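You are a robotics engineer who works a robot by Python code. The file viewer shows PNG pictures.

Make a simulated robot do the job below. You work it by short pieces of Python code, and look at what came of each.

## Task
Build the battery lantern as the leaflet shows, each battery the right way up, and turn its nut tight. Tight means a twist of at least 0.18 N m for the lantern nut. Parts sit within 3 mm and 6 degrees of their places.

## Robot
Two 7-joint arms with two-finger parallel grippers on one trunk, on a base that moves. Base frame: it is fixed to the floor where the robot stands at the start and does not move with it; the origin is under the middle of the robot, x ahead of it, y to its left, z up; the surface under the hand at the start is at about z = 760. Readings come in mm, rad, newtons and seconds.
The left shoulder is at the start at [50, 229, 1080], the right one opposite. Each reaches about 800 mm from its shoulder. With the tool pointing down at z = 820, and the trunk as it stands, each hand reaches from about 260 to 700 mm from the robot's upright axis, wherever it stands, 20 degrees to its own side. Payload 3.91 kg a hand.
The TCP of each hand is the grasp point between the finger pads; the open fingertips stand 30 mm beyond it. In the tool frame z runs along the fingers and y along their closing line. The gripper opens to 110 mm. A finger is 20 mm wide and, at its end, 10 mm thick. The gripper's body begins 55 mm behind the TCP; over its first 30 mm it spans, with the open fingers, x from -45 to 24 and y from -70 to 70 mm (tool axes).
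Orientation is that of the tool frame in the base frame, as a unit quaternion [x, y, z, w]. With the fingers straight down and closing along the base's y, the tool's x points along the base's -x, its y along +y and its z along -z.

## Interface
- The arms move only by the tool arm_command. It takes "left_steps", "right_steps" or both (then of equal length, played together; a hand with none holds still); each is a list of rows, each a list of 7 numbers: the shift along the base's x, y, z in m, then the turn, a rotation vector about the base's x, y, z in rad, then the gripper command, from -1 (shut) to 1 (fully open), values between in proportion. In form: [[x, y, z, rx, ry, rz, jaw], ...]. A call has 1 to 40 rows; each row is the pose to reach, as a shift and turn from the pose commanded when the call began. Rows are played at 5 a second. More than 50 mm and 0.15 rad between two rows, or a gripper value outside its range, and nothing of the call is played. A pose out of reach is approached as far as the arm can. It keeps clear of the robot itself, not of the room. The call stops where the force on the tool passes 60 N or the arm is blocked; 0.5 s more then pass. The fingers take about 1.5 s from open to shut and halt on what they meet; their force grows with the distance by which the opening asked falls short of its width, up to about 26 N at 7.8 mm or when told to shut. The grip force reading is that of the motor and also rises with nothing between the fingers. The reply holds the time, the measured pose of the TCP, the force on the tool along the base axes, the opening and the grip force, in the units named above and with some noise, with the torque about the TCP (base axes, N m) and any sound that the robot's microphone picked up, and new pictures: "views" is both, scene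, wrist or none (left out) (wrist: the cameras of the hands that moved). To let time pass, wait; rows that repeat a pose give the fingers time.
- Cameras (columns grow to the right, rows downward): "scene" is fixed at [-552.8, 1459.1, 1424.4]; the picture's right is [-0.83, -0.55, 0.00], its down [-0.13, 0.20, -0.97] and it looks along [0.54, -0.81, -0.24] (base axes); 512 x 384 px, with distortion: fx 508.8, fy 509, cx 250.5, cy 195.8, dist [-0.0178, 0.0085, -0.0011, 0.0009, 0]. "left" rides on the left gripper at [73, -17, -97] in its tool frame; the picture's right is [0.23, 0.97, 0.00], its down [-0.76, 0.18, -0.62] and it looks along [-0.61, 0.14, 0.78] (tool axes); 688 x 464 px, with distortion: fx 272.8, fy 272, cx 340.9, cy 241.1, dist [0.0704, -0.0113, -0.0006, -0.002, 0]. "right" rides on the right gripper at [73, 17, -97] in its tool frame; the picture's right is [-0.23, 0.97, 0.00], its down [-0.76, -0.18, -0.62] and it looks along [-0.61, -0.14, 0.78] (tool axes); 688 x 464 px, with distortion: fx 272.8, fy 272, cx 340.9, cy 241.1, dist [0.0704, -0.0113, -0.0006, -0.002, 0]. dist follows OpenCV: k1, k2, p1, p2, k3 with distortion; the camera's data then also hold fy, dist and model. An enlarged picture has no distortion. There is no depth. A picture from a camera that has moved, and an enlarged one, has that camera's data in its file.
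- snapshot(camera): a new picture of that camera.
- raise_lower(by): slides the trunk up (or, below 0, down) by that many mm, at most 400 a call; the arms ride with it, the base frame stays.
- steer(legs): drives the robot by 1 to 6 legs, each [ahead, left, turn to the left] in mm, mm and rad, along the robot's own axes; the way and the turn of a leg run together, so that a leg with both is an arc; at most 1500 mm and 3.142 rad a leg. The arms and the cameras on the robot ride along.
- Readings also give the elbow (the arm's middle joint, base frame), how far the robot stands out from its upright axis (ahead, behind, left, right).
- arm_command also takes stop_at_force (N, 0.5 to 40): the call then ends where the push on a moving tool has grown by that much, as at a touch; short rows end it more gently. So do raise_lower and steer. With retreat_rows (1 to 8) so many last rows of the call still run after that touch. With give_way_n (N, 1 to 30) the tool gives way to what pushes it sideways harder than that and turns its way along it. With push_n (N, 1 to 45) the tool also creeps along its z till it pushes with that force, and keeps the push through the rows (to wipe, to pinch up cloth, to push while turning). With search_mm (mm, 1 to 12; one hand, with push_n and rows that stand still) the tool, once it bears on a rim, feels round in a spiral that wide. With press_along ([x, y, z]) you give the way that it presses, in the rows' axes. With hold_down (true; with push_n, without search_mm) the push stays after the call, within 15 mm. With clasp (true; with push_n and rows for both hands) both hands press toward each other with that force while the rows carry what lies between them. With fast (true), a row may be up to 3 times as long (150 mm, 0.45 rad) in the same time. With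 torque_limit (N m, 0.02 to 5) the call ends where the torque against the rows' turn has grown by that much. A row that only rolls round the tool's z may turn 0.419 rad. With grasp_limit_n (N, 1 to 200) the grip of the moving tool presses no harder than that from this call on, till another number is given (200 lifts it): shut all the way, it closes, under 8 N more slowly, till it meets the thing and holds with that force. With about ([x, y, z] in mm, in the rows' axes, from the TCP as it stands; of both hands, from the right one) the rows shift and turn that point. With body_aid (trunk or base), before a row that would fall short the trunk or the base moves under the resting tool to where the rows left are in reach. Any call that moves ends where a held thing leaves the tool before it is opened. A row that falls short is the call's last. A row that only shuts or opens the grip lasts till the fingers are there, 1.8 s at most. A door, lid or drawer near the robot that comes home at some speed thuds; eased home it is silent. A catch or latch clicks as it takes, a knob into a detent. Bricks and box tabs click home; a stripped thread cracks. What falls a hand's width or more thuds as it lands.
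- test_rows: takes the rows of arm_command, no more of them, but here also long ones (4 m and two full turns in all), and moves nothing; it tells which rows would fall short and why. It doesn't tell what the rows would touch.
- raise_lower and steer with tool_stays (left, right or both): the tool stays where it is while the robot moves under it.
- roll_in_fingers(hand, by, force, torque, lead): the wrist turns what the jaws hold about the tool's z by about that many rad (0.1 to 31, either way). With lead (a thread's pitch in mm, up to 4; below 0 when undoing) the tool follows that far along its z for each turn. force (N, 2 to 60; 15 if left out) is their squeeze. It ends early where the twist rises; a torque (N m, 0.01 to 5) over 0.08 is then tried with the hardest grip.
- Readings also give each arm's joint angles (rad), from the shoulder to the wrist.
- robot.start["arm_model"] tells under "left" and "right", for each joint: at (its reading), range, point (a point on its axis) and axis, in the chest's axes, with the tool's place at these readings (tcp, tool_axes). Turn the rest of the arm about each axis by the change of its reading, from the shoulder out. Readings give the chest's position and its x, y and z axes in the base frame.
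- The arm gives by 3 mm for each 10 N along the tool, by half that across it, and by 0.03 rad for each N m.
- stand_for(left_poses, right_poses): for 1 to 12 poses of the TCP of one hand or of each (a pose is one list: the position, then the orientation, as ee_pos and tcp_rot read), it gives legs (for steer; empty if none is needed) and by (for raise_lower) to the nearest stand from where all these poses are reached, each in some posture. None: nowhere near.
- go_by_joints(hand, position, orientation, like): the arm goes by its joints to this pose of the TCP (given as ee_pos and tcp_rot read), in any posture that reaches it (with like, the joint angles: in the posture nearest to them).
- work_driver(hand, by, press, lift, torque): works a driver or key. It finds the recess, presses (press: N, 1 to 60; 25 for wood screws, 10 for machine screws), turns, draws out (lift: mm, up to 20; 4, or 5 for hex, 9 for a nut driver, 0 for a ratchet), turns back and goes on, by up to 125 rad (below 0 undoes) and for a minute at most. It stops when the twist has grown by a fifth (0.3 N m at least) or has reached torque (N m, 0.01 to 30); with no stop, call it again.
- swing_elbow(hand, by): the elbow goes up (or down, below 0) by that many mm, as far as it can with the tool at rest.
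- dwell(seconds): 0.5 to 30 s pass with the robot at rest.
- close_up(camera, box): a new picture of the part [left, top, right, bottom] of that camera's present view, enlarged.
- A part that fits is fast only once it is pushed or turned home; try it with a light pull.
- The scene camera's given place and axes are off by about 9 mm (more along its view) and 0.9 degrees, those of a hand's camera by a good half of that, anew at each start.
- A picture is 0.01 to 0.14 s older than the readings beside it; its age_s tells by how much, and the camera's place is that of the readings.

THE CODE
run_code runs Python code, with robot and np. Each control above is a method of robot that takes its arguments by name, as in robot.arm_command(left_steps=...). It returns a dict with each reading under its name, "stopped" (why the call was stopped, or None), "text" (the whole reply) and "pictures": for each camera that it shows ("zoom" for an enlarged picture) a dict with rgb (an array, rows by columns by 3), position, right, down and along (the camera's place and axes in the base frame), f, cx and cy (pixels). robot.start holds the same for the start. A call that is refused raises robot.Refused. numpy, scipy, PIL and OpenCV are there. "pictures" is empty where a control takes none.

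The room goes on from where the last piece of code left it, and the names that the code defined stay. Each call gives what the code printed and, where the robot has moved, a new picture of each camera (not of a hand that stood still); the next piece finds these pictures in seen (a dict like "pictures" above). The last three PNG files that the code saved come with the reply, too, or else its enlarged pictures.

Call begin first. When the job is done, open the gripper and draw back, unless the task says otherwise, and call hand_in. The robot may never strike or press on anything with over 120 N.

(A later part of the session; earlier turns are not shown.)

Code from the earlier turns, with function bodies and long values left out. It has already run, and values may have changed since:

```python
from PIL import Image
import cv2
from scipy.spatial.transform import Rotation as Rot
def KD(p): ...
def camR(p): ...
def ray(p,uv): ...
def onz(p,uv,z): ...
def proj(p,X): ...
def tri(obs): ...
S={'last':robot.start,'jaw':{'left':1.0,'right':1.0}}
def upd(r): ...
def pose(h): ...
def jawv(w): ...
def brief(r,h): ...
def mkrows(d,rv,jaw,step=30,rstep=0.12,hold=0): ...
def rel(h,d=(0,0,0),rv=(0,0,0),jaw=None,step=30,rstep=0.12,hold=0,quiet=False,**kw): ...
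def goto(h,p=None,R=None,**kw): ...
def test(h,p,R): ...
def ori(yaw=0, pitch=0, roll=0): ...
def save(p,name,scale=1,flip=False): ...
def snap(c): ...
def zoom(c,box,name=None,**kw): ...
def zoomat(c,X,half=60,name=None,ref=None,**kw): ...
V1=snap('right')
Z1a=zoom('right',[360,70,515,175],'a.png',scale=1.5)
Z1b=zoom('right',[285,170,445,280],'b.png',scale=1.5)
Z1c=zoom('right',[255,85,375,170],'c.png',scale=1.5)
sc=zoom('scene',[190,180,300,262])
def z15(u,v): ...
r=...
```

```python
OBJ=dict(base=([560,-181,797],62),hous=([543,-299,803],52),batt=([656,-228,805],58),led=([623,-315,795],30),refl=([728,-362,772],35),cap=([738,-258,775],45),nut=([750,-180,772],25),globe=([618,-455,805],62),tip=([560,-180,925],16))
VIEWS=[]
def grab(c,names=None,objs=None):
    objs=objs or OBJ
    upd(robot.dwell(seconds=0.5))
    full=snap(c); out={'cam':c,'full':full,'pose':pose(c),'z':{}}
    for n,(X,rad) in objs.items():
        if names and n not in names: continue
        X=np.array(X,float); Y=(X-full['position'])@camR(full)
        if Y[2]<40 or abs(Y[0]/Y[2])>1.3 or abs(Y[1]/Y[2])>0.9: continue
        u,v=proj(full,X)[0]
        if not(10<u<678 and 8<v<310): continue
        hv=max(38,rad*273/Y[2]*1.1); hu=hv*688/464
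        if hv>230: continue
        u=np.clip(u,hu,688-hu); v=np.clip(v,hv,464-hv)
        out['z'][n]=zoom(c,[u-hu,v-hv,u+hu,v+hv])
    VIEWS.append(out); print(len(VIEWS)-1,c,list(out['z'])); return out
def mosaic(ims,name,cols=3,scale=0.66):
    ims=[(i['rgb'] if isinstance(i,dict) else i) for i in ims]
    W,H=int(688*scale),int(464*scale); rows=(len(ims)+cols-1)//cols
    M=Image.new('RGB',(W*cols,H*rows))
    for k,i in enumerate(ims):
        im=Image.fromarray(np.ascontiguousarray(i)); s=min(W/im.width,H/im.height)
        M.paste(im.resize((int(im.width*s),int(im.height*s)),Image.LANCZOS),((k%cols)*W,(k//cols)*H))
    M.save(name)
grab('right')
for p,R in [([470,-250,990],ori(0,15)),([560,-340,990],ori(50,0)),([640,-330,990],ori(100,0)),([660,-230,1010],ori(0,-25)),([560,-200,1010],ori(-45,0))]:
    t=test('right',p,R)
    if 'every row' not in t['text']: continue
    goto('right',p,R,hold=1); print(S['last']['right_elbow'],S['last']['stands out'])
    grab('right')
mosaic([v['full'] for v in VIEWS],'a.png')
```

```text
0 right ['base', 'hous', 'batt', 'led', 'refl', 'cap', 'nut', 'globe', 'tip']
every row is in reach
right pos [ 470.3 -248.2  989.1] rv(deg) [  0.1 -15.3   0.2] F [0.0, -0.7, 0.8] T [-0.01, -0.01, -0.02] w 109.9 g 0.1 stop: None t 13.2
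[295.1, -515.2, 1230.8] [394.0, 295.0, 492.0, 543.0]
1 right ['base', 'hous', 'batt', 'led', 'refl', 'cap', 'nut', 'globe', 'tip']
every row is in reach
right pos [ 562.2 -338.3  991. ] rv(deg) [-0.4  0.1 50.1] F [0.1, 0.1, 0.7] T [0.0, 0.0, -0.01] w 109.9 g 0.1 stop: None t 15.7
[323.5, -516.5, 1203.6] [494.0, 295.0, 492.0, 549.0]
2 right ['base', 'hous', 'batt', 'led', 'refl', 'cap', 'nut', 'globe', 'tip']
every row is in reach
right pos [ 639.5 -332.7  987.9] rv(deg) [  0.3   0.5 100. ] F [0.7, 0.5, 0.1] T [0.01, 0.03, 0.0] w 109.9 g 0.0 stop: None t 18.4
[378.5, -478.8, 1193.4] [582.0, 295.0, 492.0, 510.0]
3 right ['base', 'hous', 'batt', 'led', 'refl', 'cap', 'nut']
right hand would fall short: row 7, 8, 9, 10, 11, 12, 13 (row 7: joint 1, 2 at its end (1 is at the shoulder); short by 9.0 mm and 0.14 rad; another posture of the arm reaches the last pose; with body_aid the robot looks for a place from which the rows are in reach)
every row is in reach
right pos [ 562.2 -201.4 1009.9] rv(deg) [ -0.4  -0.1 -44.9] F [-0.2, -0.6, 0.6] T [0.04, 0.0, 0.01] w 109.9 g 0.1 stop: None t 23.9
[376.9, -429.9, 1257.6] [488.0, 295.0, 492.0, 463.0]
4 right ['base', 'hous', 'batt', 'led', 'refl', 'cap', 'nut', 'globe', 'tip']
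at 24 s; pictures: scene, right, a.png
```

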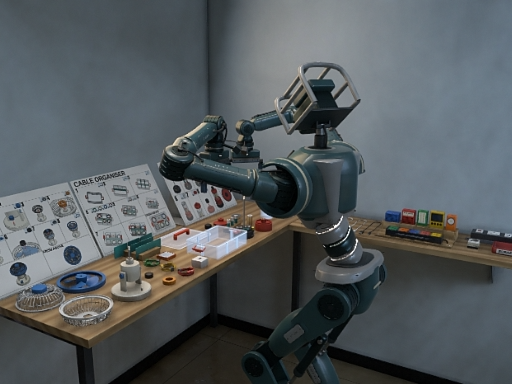

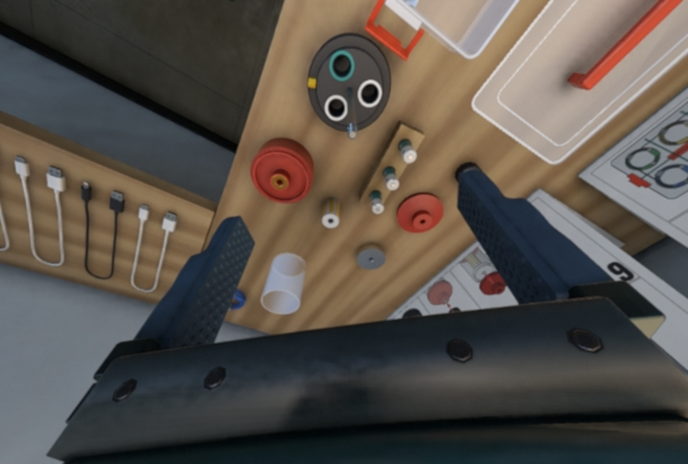

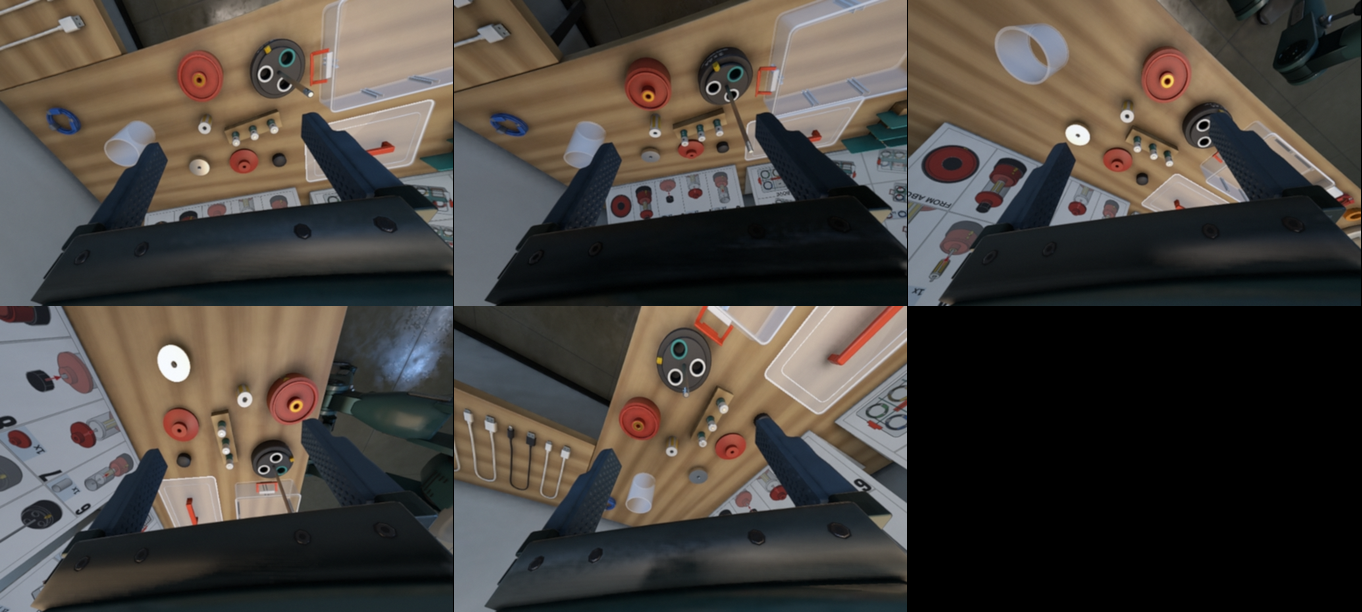

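```python
mosaic([v['z']['hous'] for v in VIEWS],'a.png')
mosaic([v['z']['base'] for v in VIEWS],'b.png')
save(VIEWS[1]['z']['base'],'c.png',scale=1.5,flip=True)
```

```text
at 24 s; pictures: a.png, b.png, c.png
```

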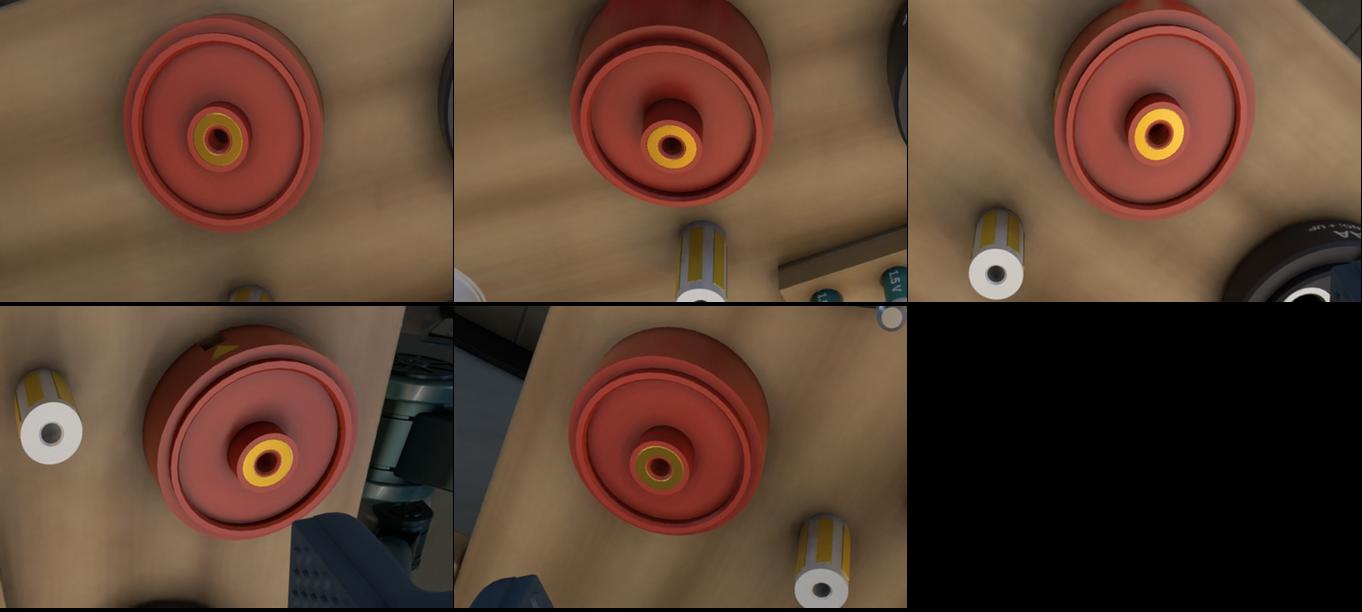

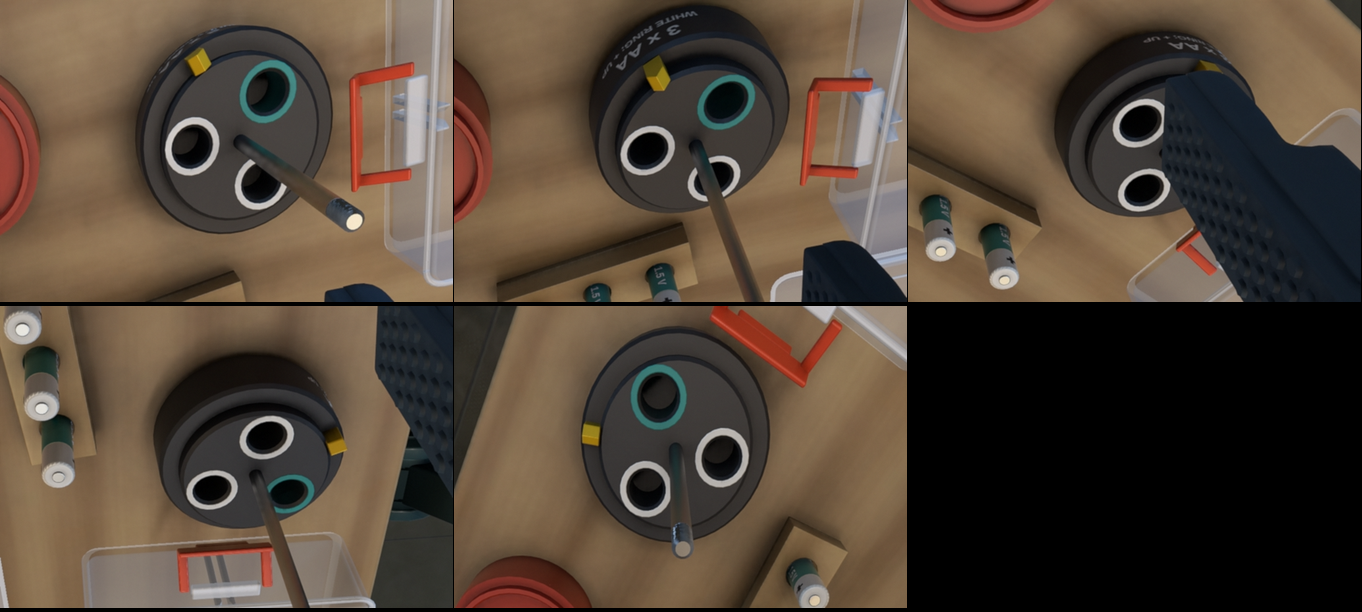

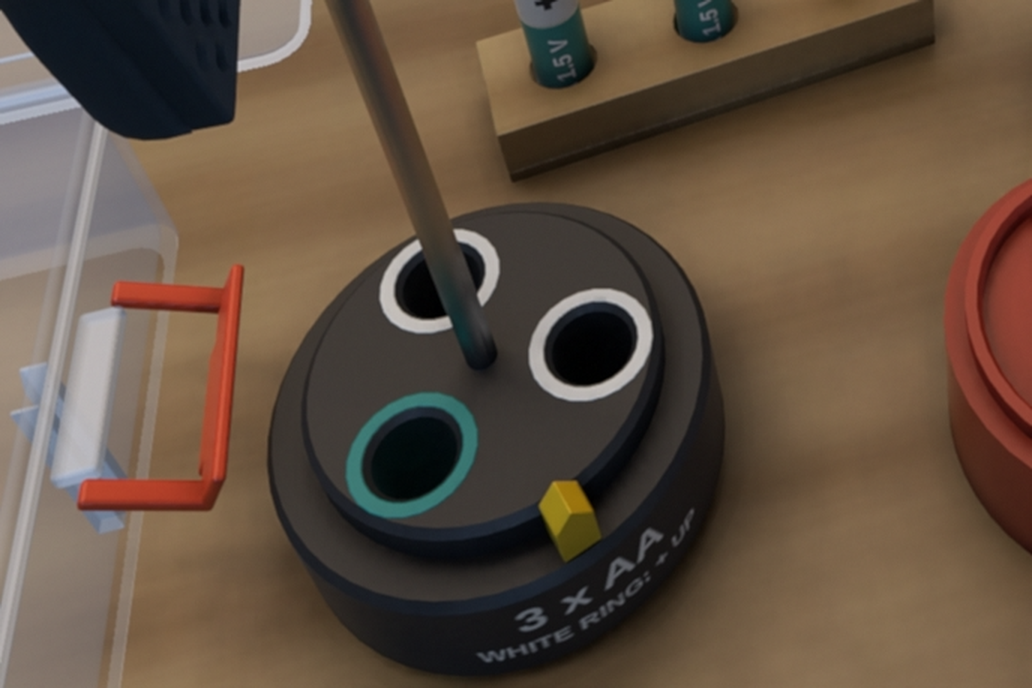

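```python
goto('right',[520,-430,1030],ori(0,0),hold=1)
print(S['last']['right_elbow'],S['last']['stands out'])
for p,R in [([520,-130,1010],ori(0,0)),([470,-170,990],ori(0,15)),([570,-120,1000],ori(-50,0)),([640,-120,1000],ori(-95,0)),([540,-200,1010],ori(35,0))]:
    t=test('left',p,R)
    if 'every row' not in t['text']: continue
    goto('left',p,R,hold=1); print(S['last']['left_elbow'])
    grab('left')
mosaic([v['full'] for v in VIEWS[5:]],'a.png')
mosaic([v['z']['base'] for v in VIEWS[5:]],'b.png')
mosaic([v['z']['hous'] for v in VIEWS[5:]],'c.png')
```

```text
right pos [ 521.8 -430.6 1030.8] rv(deg) [0.3 0.1 0.2] F [0.2, 0.1, 0.8] T [-0.02, 0.0, 0.0] w 109.9 g 0.1 stop: None t 26.6
[254.7, -557.8, 1164.2] [438.0, 295.0, 492.0, 586.0]
every row is in reach
left pos [ 518.  -129.5 1009.5] rv(deg) [ 0.1  0.  -0.1] F [-0.2, -0.1, 0.9] T [-0.03, -0.01, -0.02] w 109.9 g 0.1 stop: None t 28.9
[477.6, 164.9, 1168.9]
5 left ['base', 'hous', 'batt', 'led', 'refl', 'cap', 'nut', 'tip']
every row is in reach
left pos [ 469.8 -171.2  993.9] rv(deg) [ -0.2 -15.2   0. ] F [-0.3, 0.6, -0.2] T [-0.02, 0.0, -0.02] w 109.9 g 0.1 stop: None t 30.6
[463.6, 127.7, 1191.6]
6 left ['base', 'hous', 'batt', 'led', 'refl', 'cap', 'nut', 'globe', 'tip']
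every row is in reach
left pos [ 572.8 -118.   994.4] rv(deg) [ -0.2   0.  -50.1] F [0.7, -0.2, 0.0] T [-0.04, 0.0, 0.02] w 109.9 g 0.1 stop: None t 33.1
[481.1, 166.3, 1146.8]
7 left ['base', 'hous', 'batt', 'led', 'refl', 'cap', 'nut', 'globe', 'tip']
left hand would fall short: row 3, 4, 5, 6 (row 3: joint 7 at its end (1 is at the shoulder); short by 10.0 mm and 0.14 rad; another posture of the arm reaches the last pose; with body_aid the robot looks for a place from which the rows are in reach)
every row is in reach
left pos [ 538.6 -201.8 1011. ] rv(deg) [ 0.1  0.  35.2] F [-0.6, 0.2, -1.0] T [0.03, -0.01, 0.02] w 109.9 g 0.0 stop: None t 36.6
[456.8, 87.2, 1177.3]
8 left ['base', 'hous', 'batt', 'led', 'refl', 'cap', 'nut', 'tip']
at 37 s; pictures: scene, right, left, a.png, b.png, c.png
```

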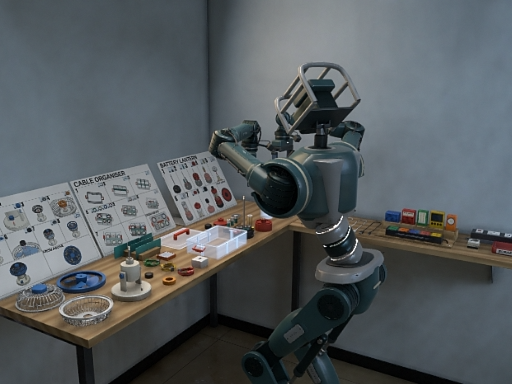

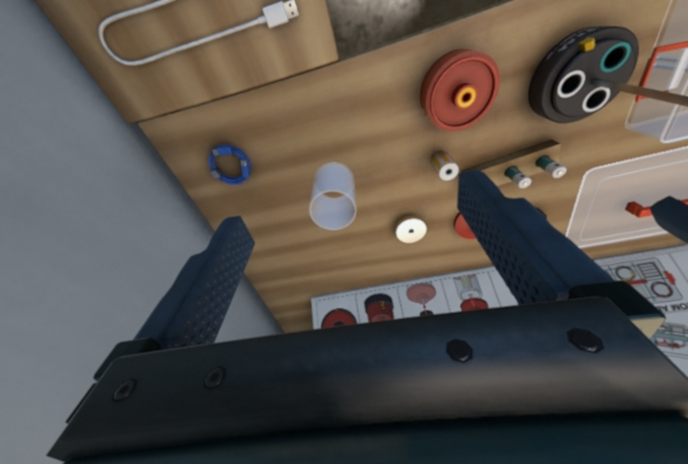

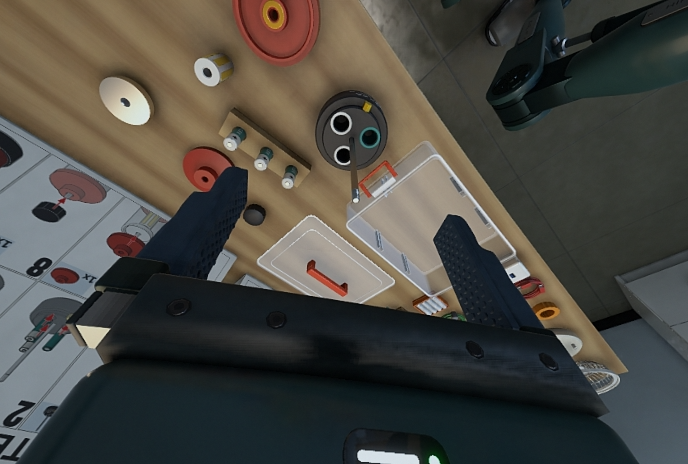

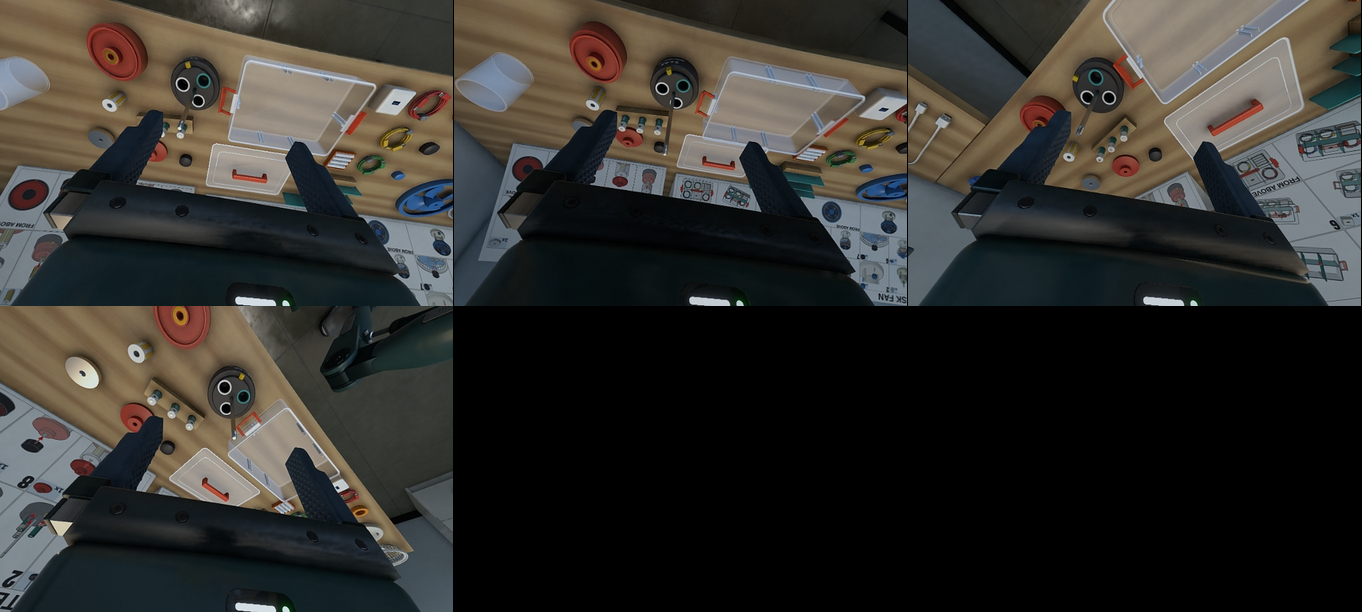

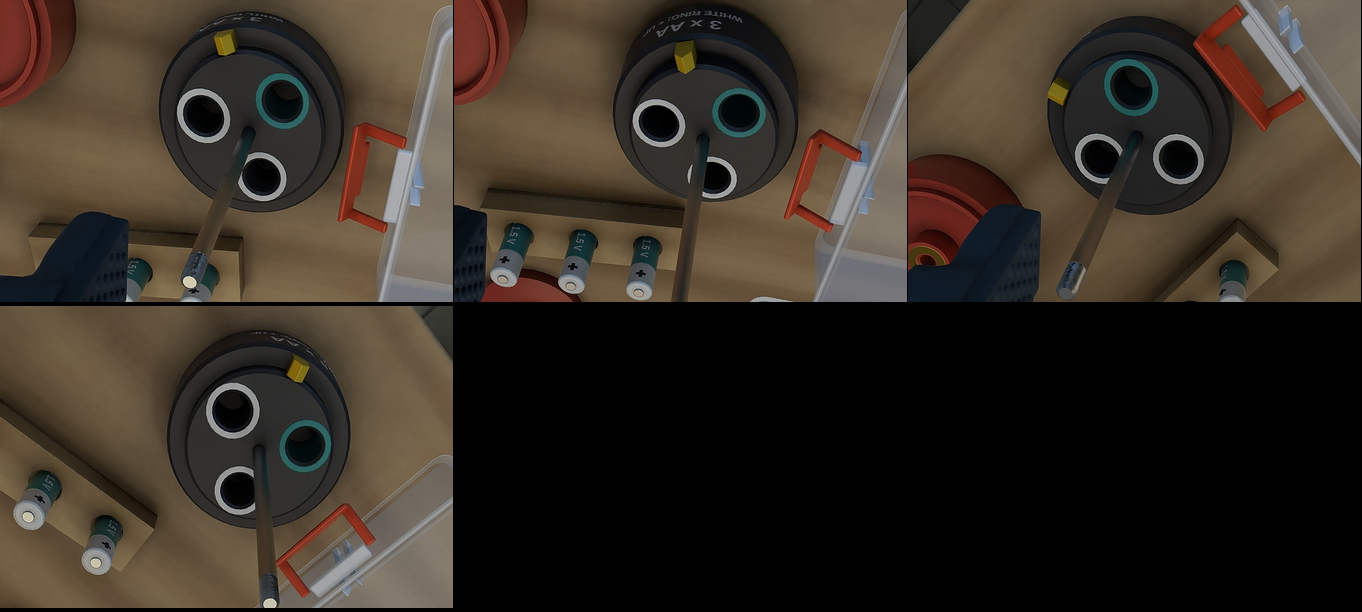

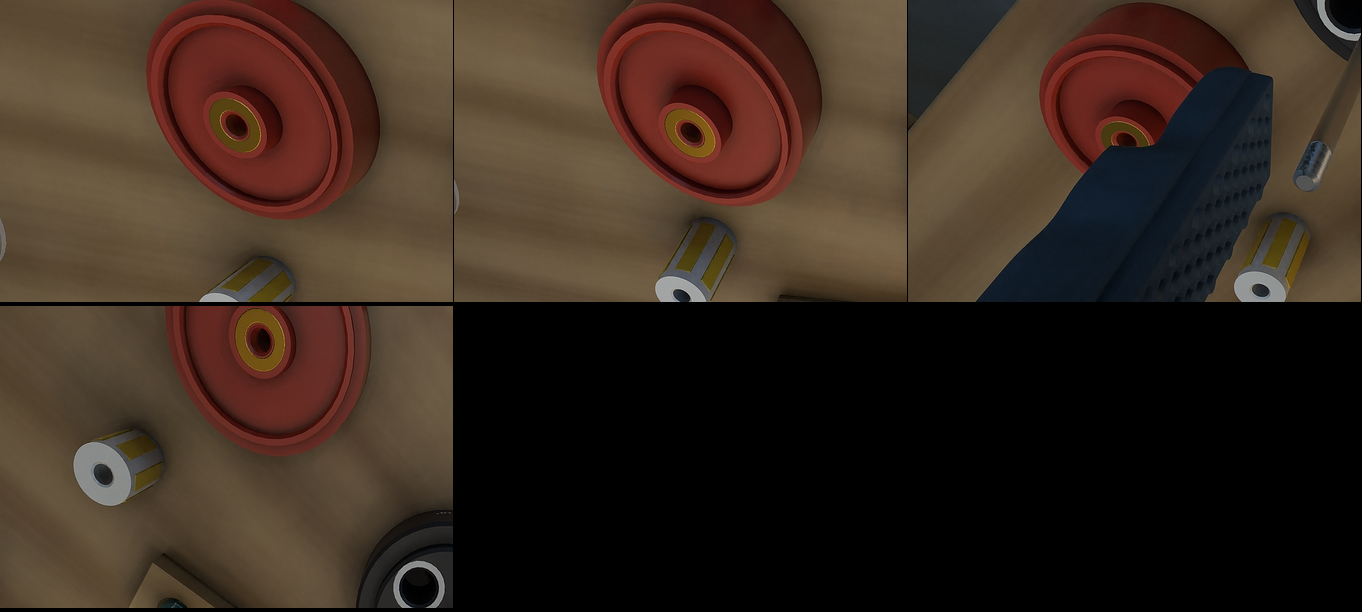

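```python
from scipy.optimize import least_squares
def mz(v,n,u,w):
    p=VIEWS[v]['z'][n]; H,W=p['rgb'].shape[:2]; s=min(454/W,306/H)
    return p,((u%454+0.5)/s-0.5,(w%306+0.5)/s-0.5)
clicks=[(0,'base','teal',268,91),(0,'base','w1',192,146),(0,'base','w2',261,182),(0,'base','tip',355,221),
(1,'base','teal',726,101),(1,'base','w1',648,150),(1,'base','w2',714,177),(2,'base','w1',1140,122),(2,'base','w2',1144,191),
(3,'base','teal',290,494),(3,'base','w1',267,437),(3,'base','w2',212,489),(4,'base','teal',658,396),(4,'base','w1',645,488),(4,'base','w2',722,457),(4,'base','tip',682,548),
(0,'hous','hub',218,139),(1,'hous','hub',672,146),(2,'hous','hub',1159,134),(3,'hous','hub',267,462),(4,'hous','hub',660,467),
(2,'hous','led',995,273),(3,'hous','led',51,433),(4,'hous','led',821,589),
(5,'base','teal',282,100),(5,'base','w1',203,115),(5,'base','w2',261,176),(5,'base','tip',189,282),
(6,'base','teal',739,112),(6,'base','w1',659,123),(6,'base','w2',712,177),(7,'base','teal',1131,87),(7,'base','w1',1100,159),(7,'base','w2',1178,159),(7,'base','tip',1067,292),
(8,'base','teal',305,446),(8,'base','w1',232,410),(8,'base','w2',239,490),(8,'base','tip',269,603),
(5,'hous','hub',235,126),(6,'hous','hub',690,132),(8,'hous','hub',260,340),(6,'hous','led',680,296),(7,'hous','led',1260,289),(8,'hous','led',103,474),(7,'hous','tip',1304,183)]
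CAL={'left':np.zeros(6),'right':np.zeros(6)}
def cc(p,c,cal=None):
    x=CAL[c] if cal is None else cal
    R=camR(p); q=dict(p); q['position']=np.array(p['position'])+R@x[:3]
    R2=R@Rot.from_rotvec(x[3:]).as_matrix(); q['right'],q['down'],q['along']=R2.T
    return q
names=['teal','w1','w2','tip','hub','led']
X0=np.array([[543,-163,798],[557,-196,798],[580,-168,798],[560,-175,930],[543,-299,806],[623,-315,805]],float)
def res(x):
    cal={'right':x[:6],'left':x[6:12]};X=x[12:].reshape(-1,3);o=[]
    for v,n,f,u,w in clicks:
        p,uv=mz(v,n,u,w);c=VIEWS[v]['cam'];q=cc(p,c,cal[c]);Xf=X[names.index(f)]
        dist=(Xf-q['position'])@q['along']
        o+=list((proj(q,Xf)[0]-uv)*dist/p['f'])
    o+=list(0.3*x[:12]/np.array([5,5,5,.01,.01,.01]*2))
    return np.array(o)
s=least_squares(res,np.r_[np.zeros(12),X0.ravel()],x_scale=np.r_[[1,1,1,.003,.003,.003]*2,np.ones(18)])
print(s.x[:12]);print(s.x[12:].reshape(-1,3));print(np.std(s.fun[:-12]))
for c,e in zip(clicks,s.fun[:-12].reshape(-1,2)): print(c[:3],e.round(2),end=' | ')
CAL['right']=s.x[:6].copy();CAL['left']=s.x[6:12].copy()
PT=dict(zip(names,s.x[12:].reshape(-1,3)))
```

```text
[ -3.736  -2.797  -1.392   0.003   0.005  -0.018  -5.162  -0.537 -10.298  -0.005   0.003  -0.015]
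[[ 533.337 -167.673  798.555]
 [ 547.876 -200.373  798.237]
 [ 568.956 -171.535  798.08 ]
 [ 550.6   -179.706  932.02 ]
 [ 533.717 -303.882  805.592]
 [ 613.235 -317.893  805.227]]
0.37633596159927785
(0, 'base', 'teal') [ 0.22 -0.72] | (0, 'base', 'w1') [ 0.12 -0.76] | (0, 'base', 'w2') [ 0.27 -0.83] | (0, 'base', 'tip') [-0.02 -0.47] | (1, 'base', 'teal') [0.09 0.12] | (1, 'base', 'w1') [-0.27 -0.18] | (1, 'base', 'w2') [-0.08  0.23] | (2, 'base', 'w1') [-0.21  0.9 ] | (2, 'base', 'w2') [-0.4   0.02] | (3, 'base', 'teal') [-0.18 -0.13] | (3, 'base', 'w1') [ 0.19 -0.09] | (3, 'base', 'w2') [ 0.21 -0.03] | (4, 'base', 'teal') [0.01 0.45] | (4, 'base', 'w1') [0.19 0.53] | (4, 'base', 'w2') [-0.21  0.36] | (4, 'base', 'tip') [0.15 0.17] | (0, 'hous', 'hub') [ 0.21 -0.7 ] | (1, 'hous', 'hub') [-0.02 -0.22] | (2, 'hous', 'hub') [-0.64  0.69] | (3, 'hous', 'hub') [0.08 0.17] | (4, 'hous', 'hub') [-0.01 -0.06] | (2, 'hous', 'led') [-0.01  0.7 ] | (3, 'hous', 'led') [ 0.22 -0.24] | (4, 'hous', 'led') [0.06 0.07] | (5, 'base', 'teal') [0.22 0.71] | (5, 'base', 'w1') [0.13 0.64] | (5, 'base', 'w2') [0.22 0.73] | (5, 'base', 'tip') [-0.05  0.34] | (6, 'base', 'teal') [-0.65 -0.16] | (6, 'base', 'w1') [-0.88 -0.52] | (6, 'base', 'w2') [-0.6  -0.22] | (7, 'base', 'teal') [ 0.15 -0.26] | (7, 'base', 'w1') [ 0.29 -0.45] | (7, 'base', 'w2') [ 0.47 -0.21] | (7, 'base', 'tip') [-0.36  0.22] | (8, 'base', 'teal') [ 0.31 -0.18] | (8, 'base', 'w1') [0.41 0.02] | (8, 'base', 'w2') [ 0.32 -0.04] | (8, 'base', 'tip') [-0.09 -0.07] | (5, 'hous', 'hub') [0.1 0.2] | (6, 'hous', 'hub') [-0.81 -0.29] | (8, 'hous', 'hub') [0.04 0.17] | (6, 'hous', 'led') [-0.2  -0.63] | (7, 'hous', 'led') [0.2  0.42] | (8, 'hous', 'led') [ 0.38 -0.07] | (7, 'hous', 'tip') [ 0.37 -0.34] |
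at 37 s; pictures: none, as the robot has not moved
```

```python
from PIL import ImageDraw
def draw(p,pts,name=None,scale=1.5,col='lime',lines=(),flip=False,ret=False):
    im=Image.fromarray(p['rgb']).resize((int(p['rgb'].shape[1]*scale),int(p['rgb'].shape[0]*scale)),Image.LANCZOS);d=ImageDraw.Draw(im)
    if len(pts):
        for u,v in (proj(p,pts)+0.5)*scale-0.5: d.ellipse([u-1.5,v-1.5,u+1.5,v+1.5],fill=col)
    for L,c in lines:
        uv=(proj(p,L)+0.5)*scale-0.5; d.line([tuple(x) for x in uv],fill=c,width=1)
    if flip: im=im.rotate(180)
    if name: im.save(name)
    if ret: return np.array(im)
upd(robot.dwell(seconds=0.5))
ims=[]
FT={}
for c,boxes in [('right',[[170,195,290,276],[420,150,540,231]]),('left',[[160,150,280,231],[400,195,520,276]])]:
    p0,R0=pose(c)
    for b,sg in zip(boxes,[-1,1]):
        z=zoom(c,b); FT[c,sg]=(z,p0,R0)
        L=np.array([[-10,55,0],[-10,55,30],[10,55,30],[10,55,0],[10,55,30],[10,65,30],[-10,65,30],[-10,55,30]])*[1,sg,1]
        ims.append(draw(cc(z,c),[],scale=1,lines=[(p0+R0.apply(L),'lime')],ret=True))
mosaic(ims,'a.png',cols=2,scale=1)
```

```text
at 38 s; pictures: scene, a.png
```

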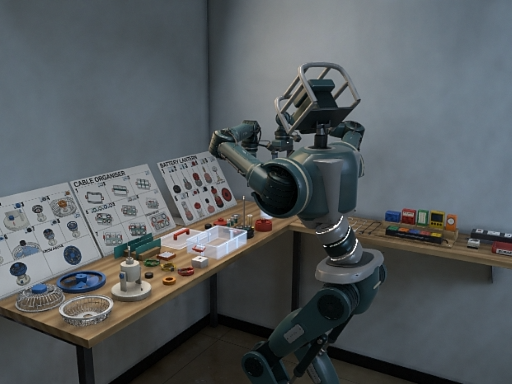

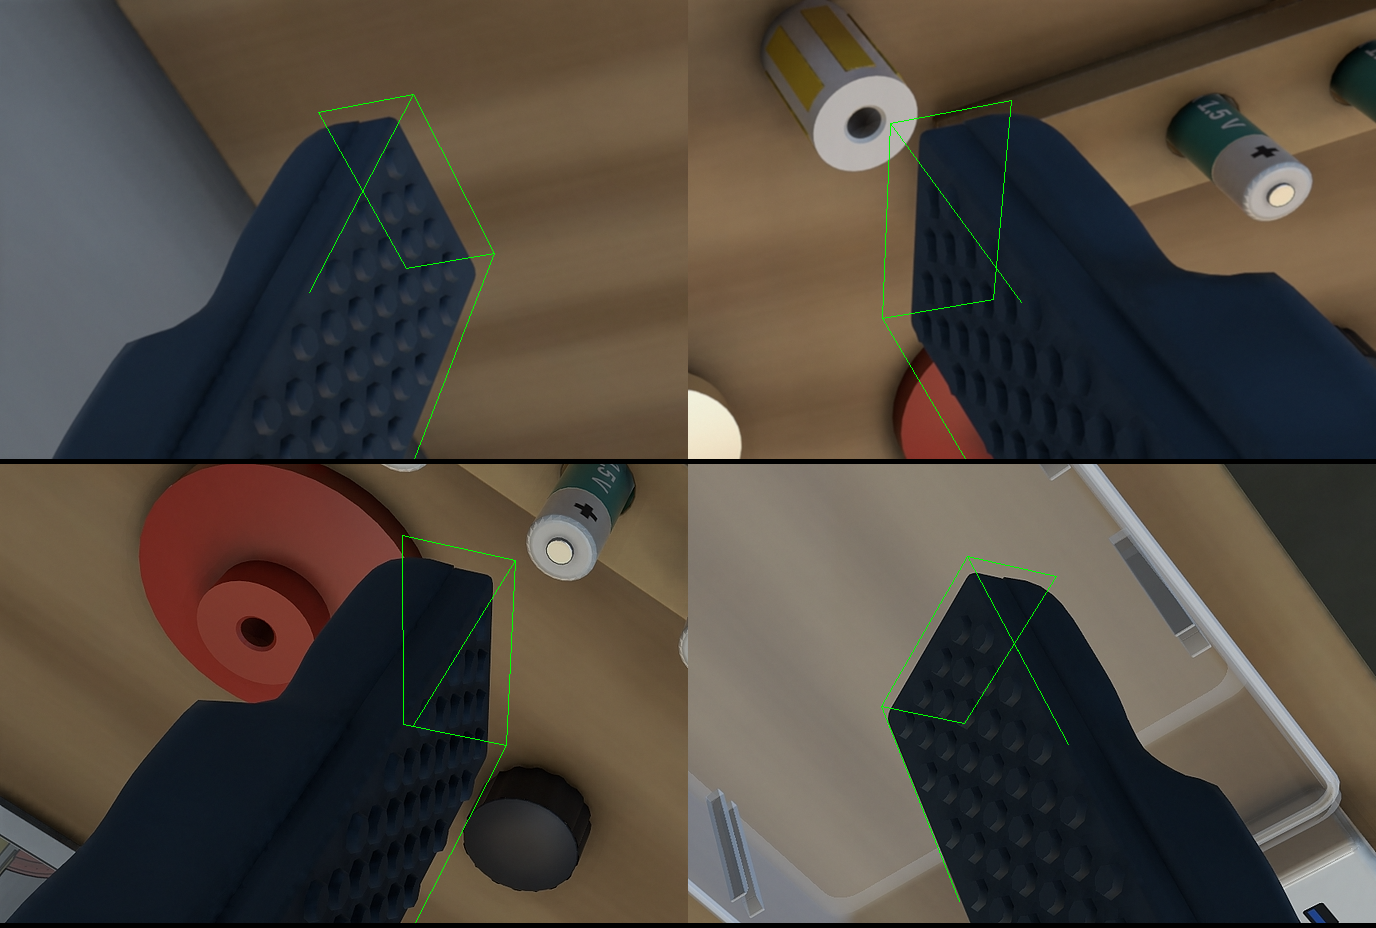

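```python
from scipy.ndimage import map_coordinates, gaussian_filter
def circ(C,r,n=72,a0=0,a1=360,N=None):
    t=np.radians(np.linspace(a0,a1,n,endpoint=(a1-a0)<360))
    L=r*np.c_[np.cos(t),np.sin(t),0*t]
    if N is not None: L=N.apply(L)
    return np.array(C,float)+L
def edges(q,C,r,w=1.5,sign=0,n=72,a0=0,a1=360,N=None,thr=4,chan=None):
    # search radially (w mm) for strongest edge; sign=-1: darker outward
    if '_g' not in q: q['_g']=gaussian_filter(q['rgb'].astype(float),(1,1,0))
    G=q['_g'];H,W=G.shape[:2]
    A=proj(q,circ(C,r-w,n,a0,a1,N));B=proj(q,circ(C,r+w,n,a0,a1,N));out=[]
    for a,b in zip(A,B):
        L=np.linalg.norm(b-a);m=max(7,int(L*2));t=np.linspace(0,1,m);P=a+np.outer(t,b-a)
        if P.min()<2 or P[:,0].max()>W-3 or P[:,1].max()>H-3: continue
        V=np.stack([map_coordinates(G[...,k],[P[:,1],P[:,0]],order=1) for k in range(3)],1)
        D=np.gradient(V,axis=0)/(L/(m-1))
        g=np.linalg.norm(D,axis=1)/1.7 if sign==0 else sign*(D.mean(1) if chan is None else D@np.array(chan))
        k=int(np.argmax(g))
        if k==0 or k==m-1 or g[k]<thr: continue
        den=g[k-1]-2*g[k]+g[k+1]; dk=0.5*(g[k-1]-g[k+1])/den if den<0 else 0
        out.append(a+(k+dk)/(m-1)*(b-a))
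    return np.array(out).reshape(-1,2)
def backz(q,uv,z):
    K,D=KD(q); n=cv2.undistortPointsIter(np.array(uv,float)[:,None],K,D,None,None,(3,50,1e-9))[:,0]
    d=np.c_[n,np.ones(len(n))]@camR(q).T; o=np.array(q['position']); return o+d*((z-o[2])/d[:,2])[:,None]
def fit2(P,C,r,fixr=False):
    f=lambda x:np.linalg.norm(P[:,:2]-x[:2],axis=1)-(r if fixr else x[2])
    s=least_squares(f,[C[0],C[1],r],loss='cauchy',f_scale=0.1); return s.x,np.mean(np.abs(s.fun)<0.2)
def fitc(q,C,r,w=1.5,sign=0,it=3,fixr=False,**kw):
    C=np.array(C,float);n=kw.get('n',72)
    for i in range(it):
        e=edges(q,C,r,w if i==0 else min(w,0.8),sign,**kw)
        if len(e)<8: return None
        x,inl=fit2(backz(q,e,C[2]),C,r,fixr);C[:2]=x[:2]
        if not fixr:r=x[2]
    return C,r,inl*len(e)/n
FE={'teal':('base',11.5,-1,None),'w1':('base',11.5,-1,None),'w2':('base',11.5,-1,None),'hub':('hous',8.5,-1,[0,1,0]),'led':('led',11,-1,[0,0,1]),'tip':('tip',2.0,0,None)}
OBS=[]
for i,v in enumerate(VIEWS):
    for f,(zn,r0,sg,ch) in FE.items():
        if zn not in v['z']: continue
        q=cc(v['z'][zn],v['cam']); o=fitc(q,PT[f],r0,2.0 if r0>3 else 1.0,sg,chan=ch)
        if o: 
            print(i,f,(o[0]-PT[f])[:2].round(2),round(o[1],2),round(o[2],2))
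            if o[2]>0.55: OBS.append((i,zn,f,proj(q,o[0])[0]))
```

```text
0 teal [ 0.98 -0.22] 11.53 1.0
0 w1 [ 1.04 -0.18] 11.69 1.0
0 w2 [ 1.06 -0.05] 11.7 0.64
0 hub [ 0.91 -0.33] 8.93 0.94
0 led [ 1.75 -0.58] 11.14 0.97
0 tip [ 0.75 -0.  ] 2.02 1.0
1 teal [0.69 0.02] 11.55 1.0
1 w1 [0.85 0.04] 11.7 1.0
1 w2 [0.98 0.09] 11.71 0.82
1 hub [ 0.81 -0.29] 8.89 1.0
1 led [ 1.92 -0.72] 11.17 1.0
1 tip [0.94 0.47] 2.02 1.0
2 w1 [-0.42  0.12] 11.67 0.82
2 w2 [-0.38  0.15] 11.67 0.92
2 hub [-0.73  0.33] 8.85 1.0
2 led [-0.1   0.35] 11.11 0.99
3 teal [0.33 0.39] 11.55 0.75
3 w1 [0.19 0.61] 11.71 1.0
3 w2 [0.15 0.87] 11.73 1.0
3 hub [-0.3  0.4] 8.9 1.0
3 led [0.15 0.63] 11.12 1.0
4 teal [ 0.32 -0.05] 11.54 1.0
4 w1 [ 0.32 -0.14] 11.68 0.9
4 w2 [ 0.33 -0.07] 11.69 1.0
4 hub [ 0.11 -0.62] 9.16 0.99
4 led [ 0.83 -0.92] 11.14 0.99
4 tip [ 0.21 -0.07] 2.0 1.0
5 teal [-0.06  0.02] 11.45 1.0
5 w1 [-0.1   0.12] 11.56 1.0
5 w2 [-0.12  0.01] 11.55 0.79
5 hub [-0.35  0.25] 8.91 0.99
5 led [ 0.06 -0.12] 11.03 0.99
5 tip [-0.3   0.23] 1.98 1.0
6 teal [0.61 0.89] 11.45 1.0
6 w1 [0.71 0.98] 11.58 1.0
6 w2 [0.72 0.87] 11.58 0.75
6 hub [0.68 0.95] 8.87 0.97
6 led [1.48 0.5 ] 11.09 1.0
6 tip [0.33 1.26] 1.99 1.0
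7 teal [ 0.47 -0.49] 11.49 1.0
7 w1 [ 0.45 -0.47] 11.59 0.69
7 w2 [ 0.35 -0.56] 11.58 1.0
7 hub [ 0.29 -0.71] 9.1 0.39
7 led [ 0.66 -0.85] 11.05 1.0
7 tip [ 0.25 -0.32] 1.97 0.9
8 teal [0.36 0.29] 11.5 1.0
8 w1 [0.34 0.34] 11.62 1.0
8 w2 [0.46 0.41] 11.61 0.72
8 hub [-0.1   0.06] 8.93 0.89
8 led [ 0.77 -0.22] 11.11 0.97
8 tip [0.06 0.74] 2.0 1.0
at 38 s; pictures: none, as the robot has not moved
```

```python
def solve(usef=False,verbose=True,prior=0.5):
    def res(x):
        cal={'right':x[:6],'left':x[6:12]};fs={'right':x[12],'left':x[13]};X=x[14:].reshape(-1,3);o=[]
        for v,n,f,uv in OBS:
            p=VIEWS[v]['z'][n];c=VIEWS[v]['cam'];q=cc(p,c,cal[c]);Xf=X[names.index(f)];q['f']=p['f']*(1+fs[c])
            dist=(Xf-q['position'])@q['along']
            o+=list((proj(q,Xf)[0]-uv)*dist/p['f'])
        o+=list(prior*x[:12]/np.array([3,3,3,.007,.007,.007]*2))+list(x[12:14]*(10 if usef else 1e4))
        return np.array(o)
    s=least_squares(res,np.r_[CAL['right'],CAL['left'],0,0,np.array([PT[n] for n in names]).ravel()],x_scale=np.r_[[1,1,1,.003,.003,.003]*2,.003,.003,np.ones(3*len(names))])
    E=s.fun[:-14].reshape(-1,2)
    if verbose:
        print(s.x[:6],s.x[6:12],s.x[12:14]);print(s.x[14:].reshape(-1,3));print('rms',E.std())
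        for v in sorted(set(o[0] for o in OBS)):
            e=E[[o[0]==v for o in OBS]];print(v,e.mean(0).round(2),e.std(0).round(2))
    return s
s0=solve(False);s1=solve(True)
# camera pose relative to the tcp reading
for v in VIEWS:
    p0,R0=v['pose'];print(v['cam'],R0.inv().apply(v['full']['position']-p0),R0.inv().apply(v['full']['along']))
```

```text
[-3.361 -3.464 -1.434  0.002  0.003 -0.014] [-4.307 -0.091 -8.967 -0.003 -0.002 -0.013] [-0. -0.]
[[ 533.987 -167.49   798.832]
 [ 548.239 -200.148  798.655]
 [ 569.346 -171.496  798.648]
 [ 550.855 -179.223  932.181]
 [ 533.442 -303.372  806.021]
 [ 613.129 -317.863  806.089]]
rms 0.3738314441729462
0 [ 0.09 -0.6 ] [0.13 0.11]
1 [ 0.06 -0.09] [0.13 0.1 ]
2 [-0.35  0.71] [0.07 0.09]
3 [ 0.21 -0.02] [0.15 0.12]
4 [-0.11  0.21] [0.13 0.21]
5 [0.07 0.63] [0.09 0.1 ]
6 [-0.59 -0.33] [0.17 0.22]
7 [ 0.44 -0.18] [0.18 0.21]
8 [ 0.14 -0.16] [0.16 0.06]
[-3.194 -3.209 -0.586  0.003  0.003 -0.015] [-5.183 -0.291 -5.128 -0.004  0.002 -0.013] [-0.005 -0.019]
[[ 533.668 -167.458  798.754]
 [ 547.969 -200.178  798.592]
 [ 569.084 -171.413  798.549]
 [ 550.9   -179.263  932.349]
 [ 533.352 -303.519  806.053]
 [ 613.021 -318.091  806.333]]
rms 0.3698632818466748
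0 [ 0.09 -0.59] [0.14 0.12]
1 [ 0.05 -0.09] [0.13 0.07]
2 [-0.37  0.67] [0.05 0.1 ]
3 [ 0.25 -0.02] [0.14 0.15]
4 [-0.12  0.23] [0.2  0.17]
5 [0.15 0.61] [0.12 0.14]
6 [-0.6  -0.27] [0.1  0.22]
7 [ 0.42 -0.25] [0.12 0.16]
8 [ 0.08 -0.14] [0.11 0.19]
right [ 71.144  16.466 -97.148] [-0.606 -0.14   0.783]
right [ 70.331  16.962 -94.604] [-0.606 -0.143  0.783]
right [ 72.296  16.835 -95.126] [-0.604 -0.142  0.784]
right [ 74.062  16.086 -96.835] [-0.608 -0.141  0.782]
right [ 73.504  15.79  -96.845] [-0.607 -0.14   0.783]
left [ 73.366 -16.754 -96.234] [-0.607  0.14   0.783]
left [ 73.293 -15.538 -94.737] [-0.608  0.14   0.782]
left [ 73.265 -17.399 -95.23 ] [-0.608  0.142  0.781]
left [ 73.69  -17.245 -96.277] [-0.609  0.141  0.781]
at 38 s; pictures: none, as the robot has not moved
```

```python
goto('left',[470,60,1030],ori(0,0),hold=1)
goto('right',[540,-250,1000],ori(0,0),hold=1)
cum=np.zeros(3);LOG=[]
for d in [(0,0,0),(3,0,0),(3,0,0),(0,3,0),(-6,-3,0),(0,0,30),(0,0,-30),(-40,0,0),(40,0,0),(0,-50,0),(0,50,0)]:
    rel('right',d,hold=2,quiet=True);cum+=d
    v=grab('right',['base','hous','led','tip'])
    q=cc(v['z']['base'],'right');o=fitc(q,PT['w1'],11.7,2,-1)
    LOG.append((cum.copy(),v['pose'][0]-cum,v['full']['position']-cum,(o[0]-PT['w1'])[:2],np.degrees((Rot.from_matrix(camR(v['full']))*Rot.from_matrix(camR(VIEWS[9]['full'])).inv()).as_rotvec()),S['last']['chest position'],S['last']['robot x, y, heading']))
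for l in LOG: print(*[np.round(x,2) for x in l])
```

```text
left pos [ 472.1   62.8 1032.3] rv(deg) [-0.1  0.   0. ] F [0.4, 0.3, -0.4] T [0.02, 0.02, 0.0] w 109.9 g 0.0 stop: None t 40.1
right pos [ 537.5 -247.5 1001.8] rv(deg) [-0.6  0.   0.1] F [-0.3, -0.1, 0.6] T [-0.01, 0.0, 0.0] w 109.9 g 0.1 stop: None t 42.2
9 right ['base', 'hous', 'led', 'tip']
10 right ['base', 'hous', 'led', 'tip']
11 right ['base', 'hous', 'led', 'tip']
12 right ['base', 'hous', 'led', 'tip']
13 right ['base', 'hous', 'led', 'tip']
14 right ['base', 'hous', 'led', 'tip']
15 right ['base', 'hous', 'led', 'tip']
16 right ['base', 'hous', 'led', 'tip']
17 right ['base', 'hous', 'led', 'tip']
18 right ['base', 'hous', 'led', 'tip']
19 right ['base', 'hous', 'led', 'tip']
[0. 0. 0.] [ 537.5 -247.8 1001.8] [ 466.1 -231.3 1097.9] [ 0.75 -0.47] [0. 0. 0.] [ 129.7  -39.9 1079.2] [135.4 -35.7  -0. ]
[3. 0. 0.] [ 537.9 -247.6 1001. ] [ 465.  -230.6 1096.6] [-0.16 -0.09] [ 0.04  0.05 -0.05] [ 129.7  -39.9 1079.2] [135.4 -35.7  -0. ]
[6. 0. 0.] [ 536.9 -248.4 1000.7] [ 464.9 -231.1 1095.4] [ 0.59 -0.06] [ 0.01 -0.08  0.02] [ 129.7  -39.9 1079.2] [135.4 -35.7  -0. ]
[6. 3. 0.] [ 537.7 -247.6  999. ] [ 463.7 -231.6 1094.8] [ 0.07 -0.34] [ 0.06 -0.1  -0.03] [ 129.7  -39.9 1079.2] [135.4 -35.7  -0. ]
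[0. 0. 0.] [ 538.  -246.1  998.5] [ 465.5 -230.1 1095.2] [0.63 0.39] [ 0.02  0.05 -0.09] [ 129.7  -39.9 1079.2] [135.4 -35.7  -0. ]
[ 0.  0. 30.] [ 535.9 -249.1 1000.2] [ 463.5 -232.4 1095.3] [ 0.52 -0.56] [-0.01  0.02  0.02] [ 129.6  -39.9 1079.2] [135.4 -35.7  -0. ]
[0. 0. 0.] [ 535.8 -247.6 1000.3] [ 463.1 -232.  1094.9] [ 1.09 -1.  ] [-0.02 -0.05 -0.11] [ 129.7  -40.  1079.2] [135.4 -35.7  -0. ]
[-40.   0.   0.] [ 535.8 -248.1 1000.6] [ 462.2 -230.1 1096.1] [0.6 1.7] [0.06 0.04 0.03] [ 129.8  -40.8 1080.5] [135.4 -35.7  -0. ]
[0. 0. 0.] [ 535.5 -249.2  999.5] [ 462.6 -232.  1096. ] [ 0.36 -0.43] [ 0.05 -0.04 -0.06] [ 129.8  -40.8 1080.5] [135.4 -35.7  -0. ]
[  0. -50.   0.] [ 535.  -248.1 1001.5] [ 462.  -231.3 1095.7] [-0.8   0.57] [ 0.37  0.05 -0.04] [ 130.   -38.9 1078.9] [135.4 -35.7  -0. ]
[0. 0. 0.] [ 535.6 -248.  1000.8] [ 464.1 -231.3 1095.8] [ 1.08 -0.27] [ 0.2  -0.08 -0.01] [ 130.   -38.8 1078.9] [135.4 -35.7  -0. ]
at 56 s; pictures: scene, right, left, 234_zoom.png, 235_zoom.png, 236_zoom.png
```

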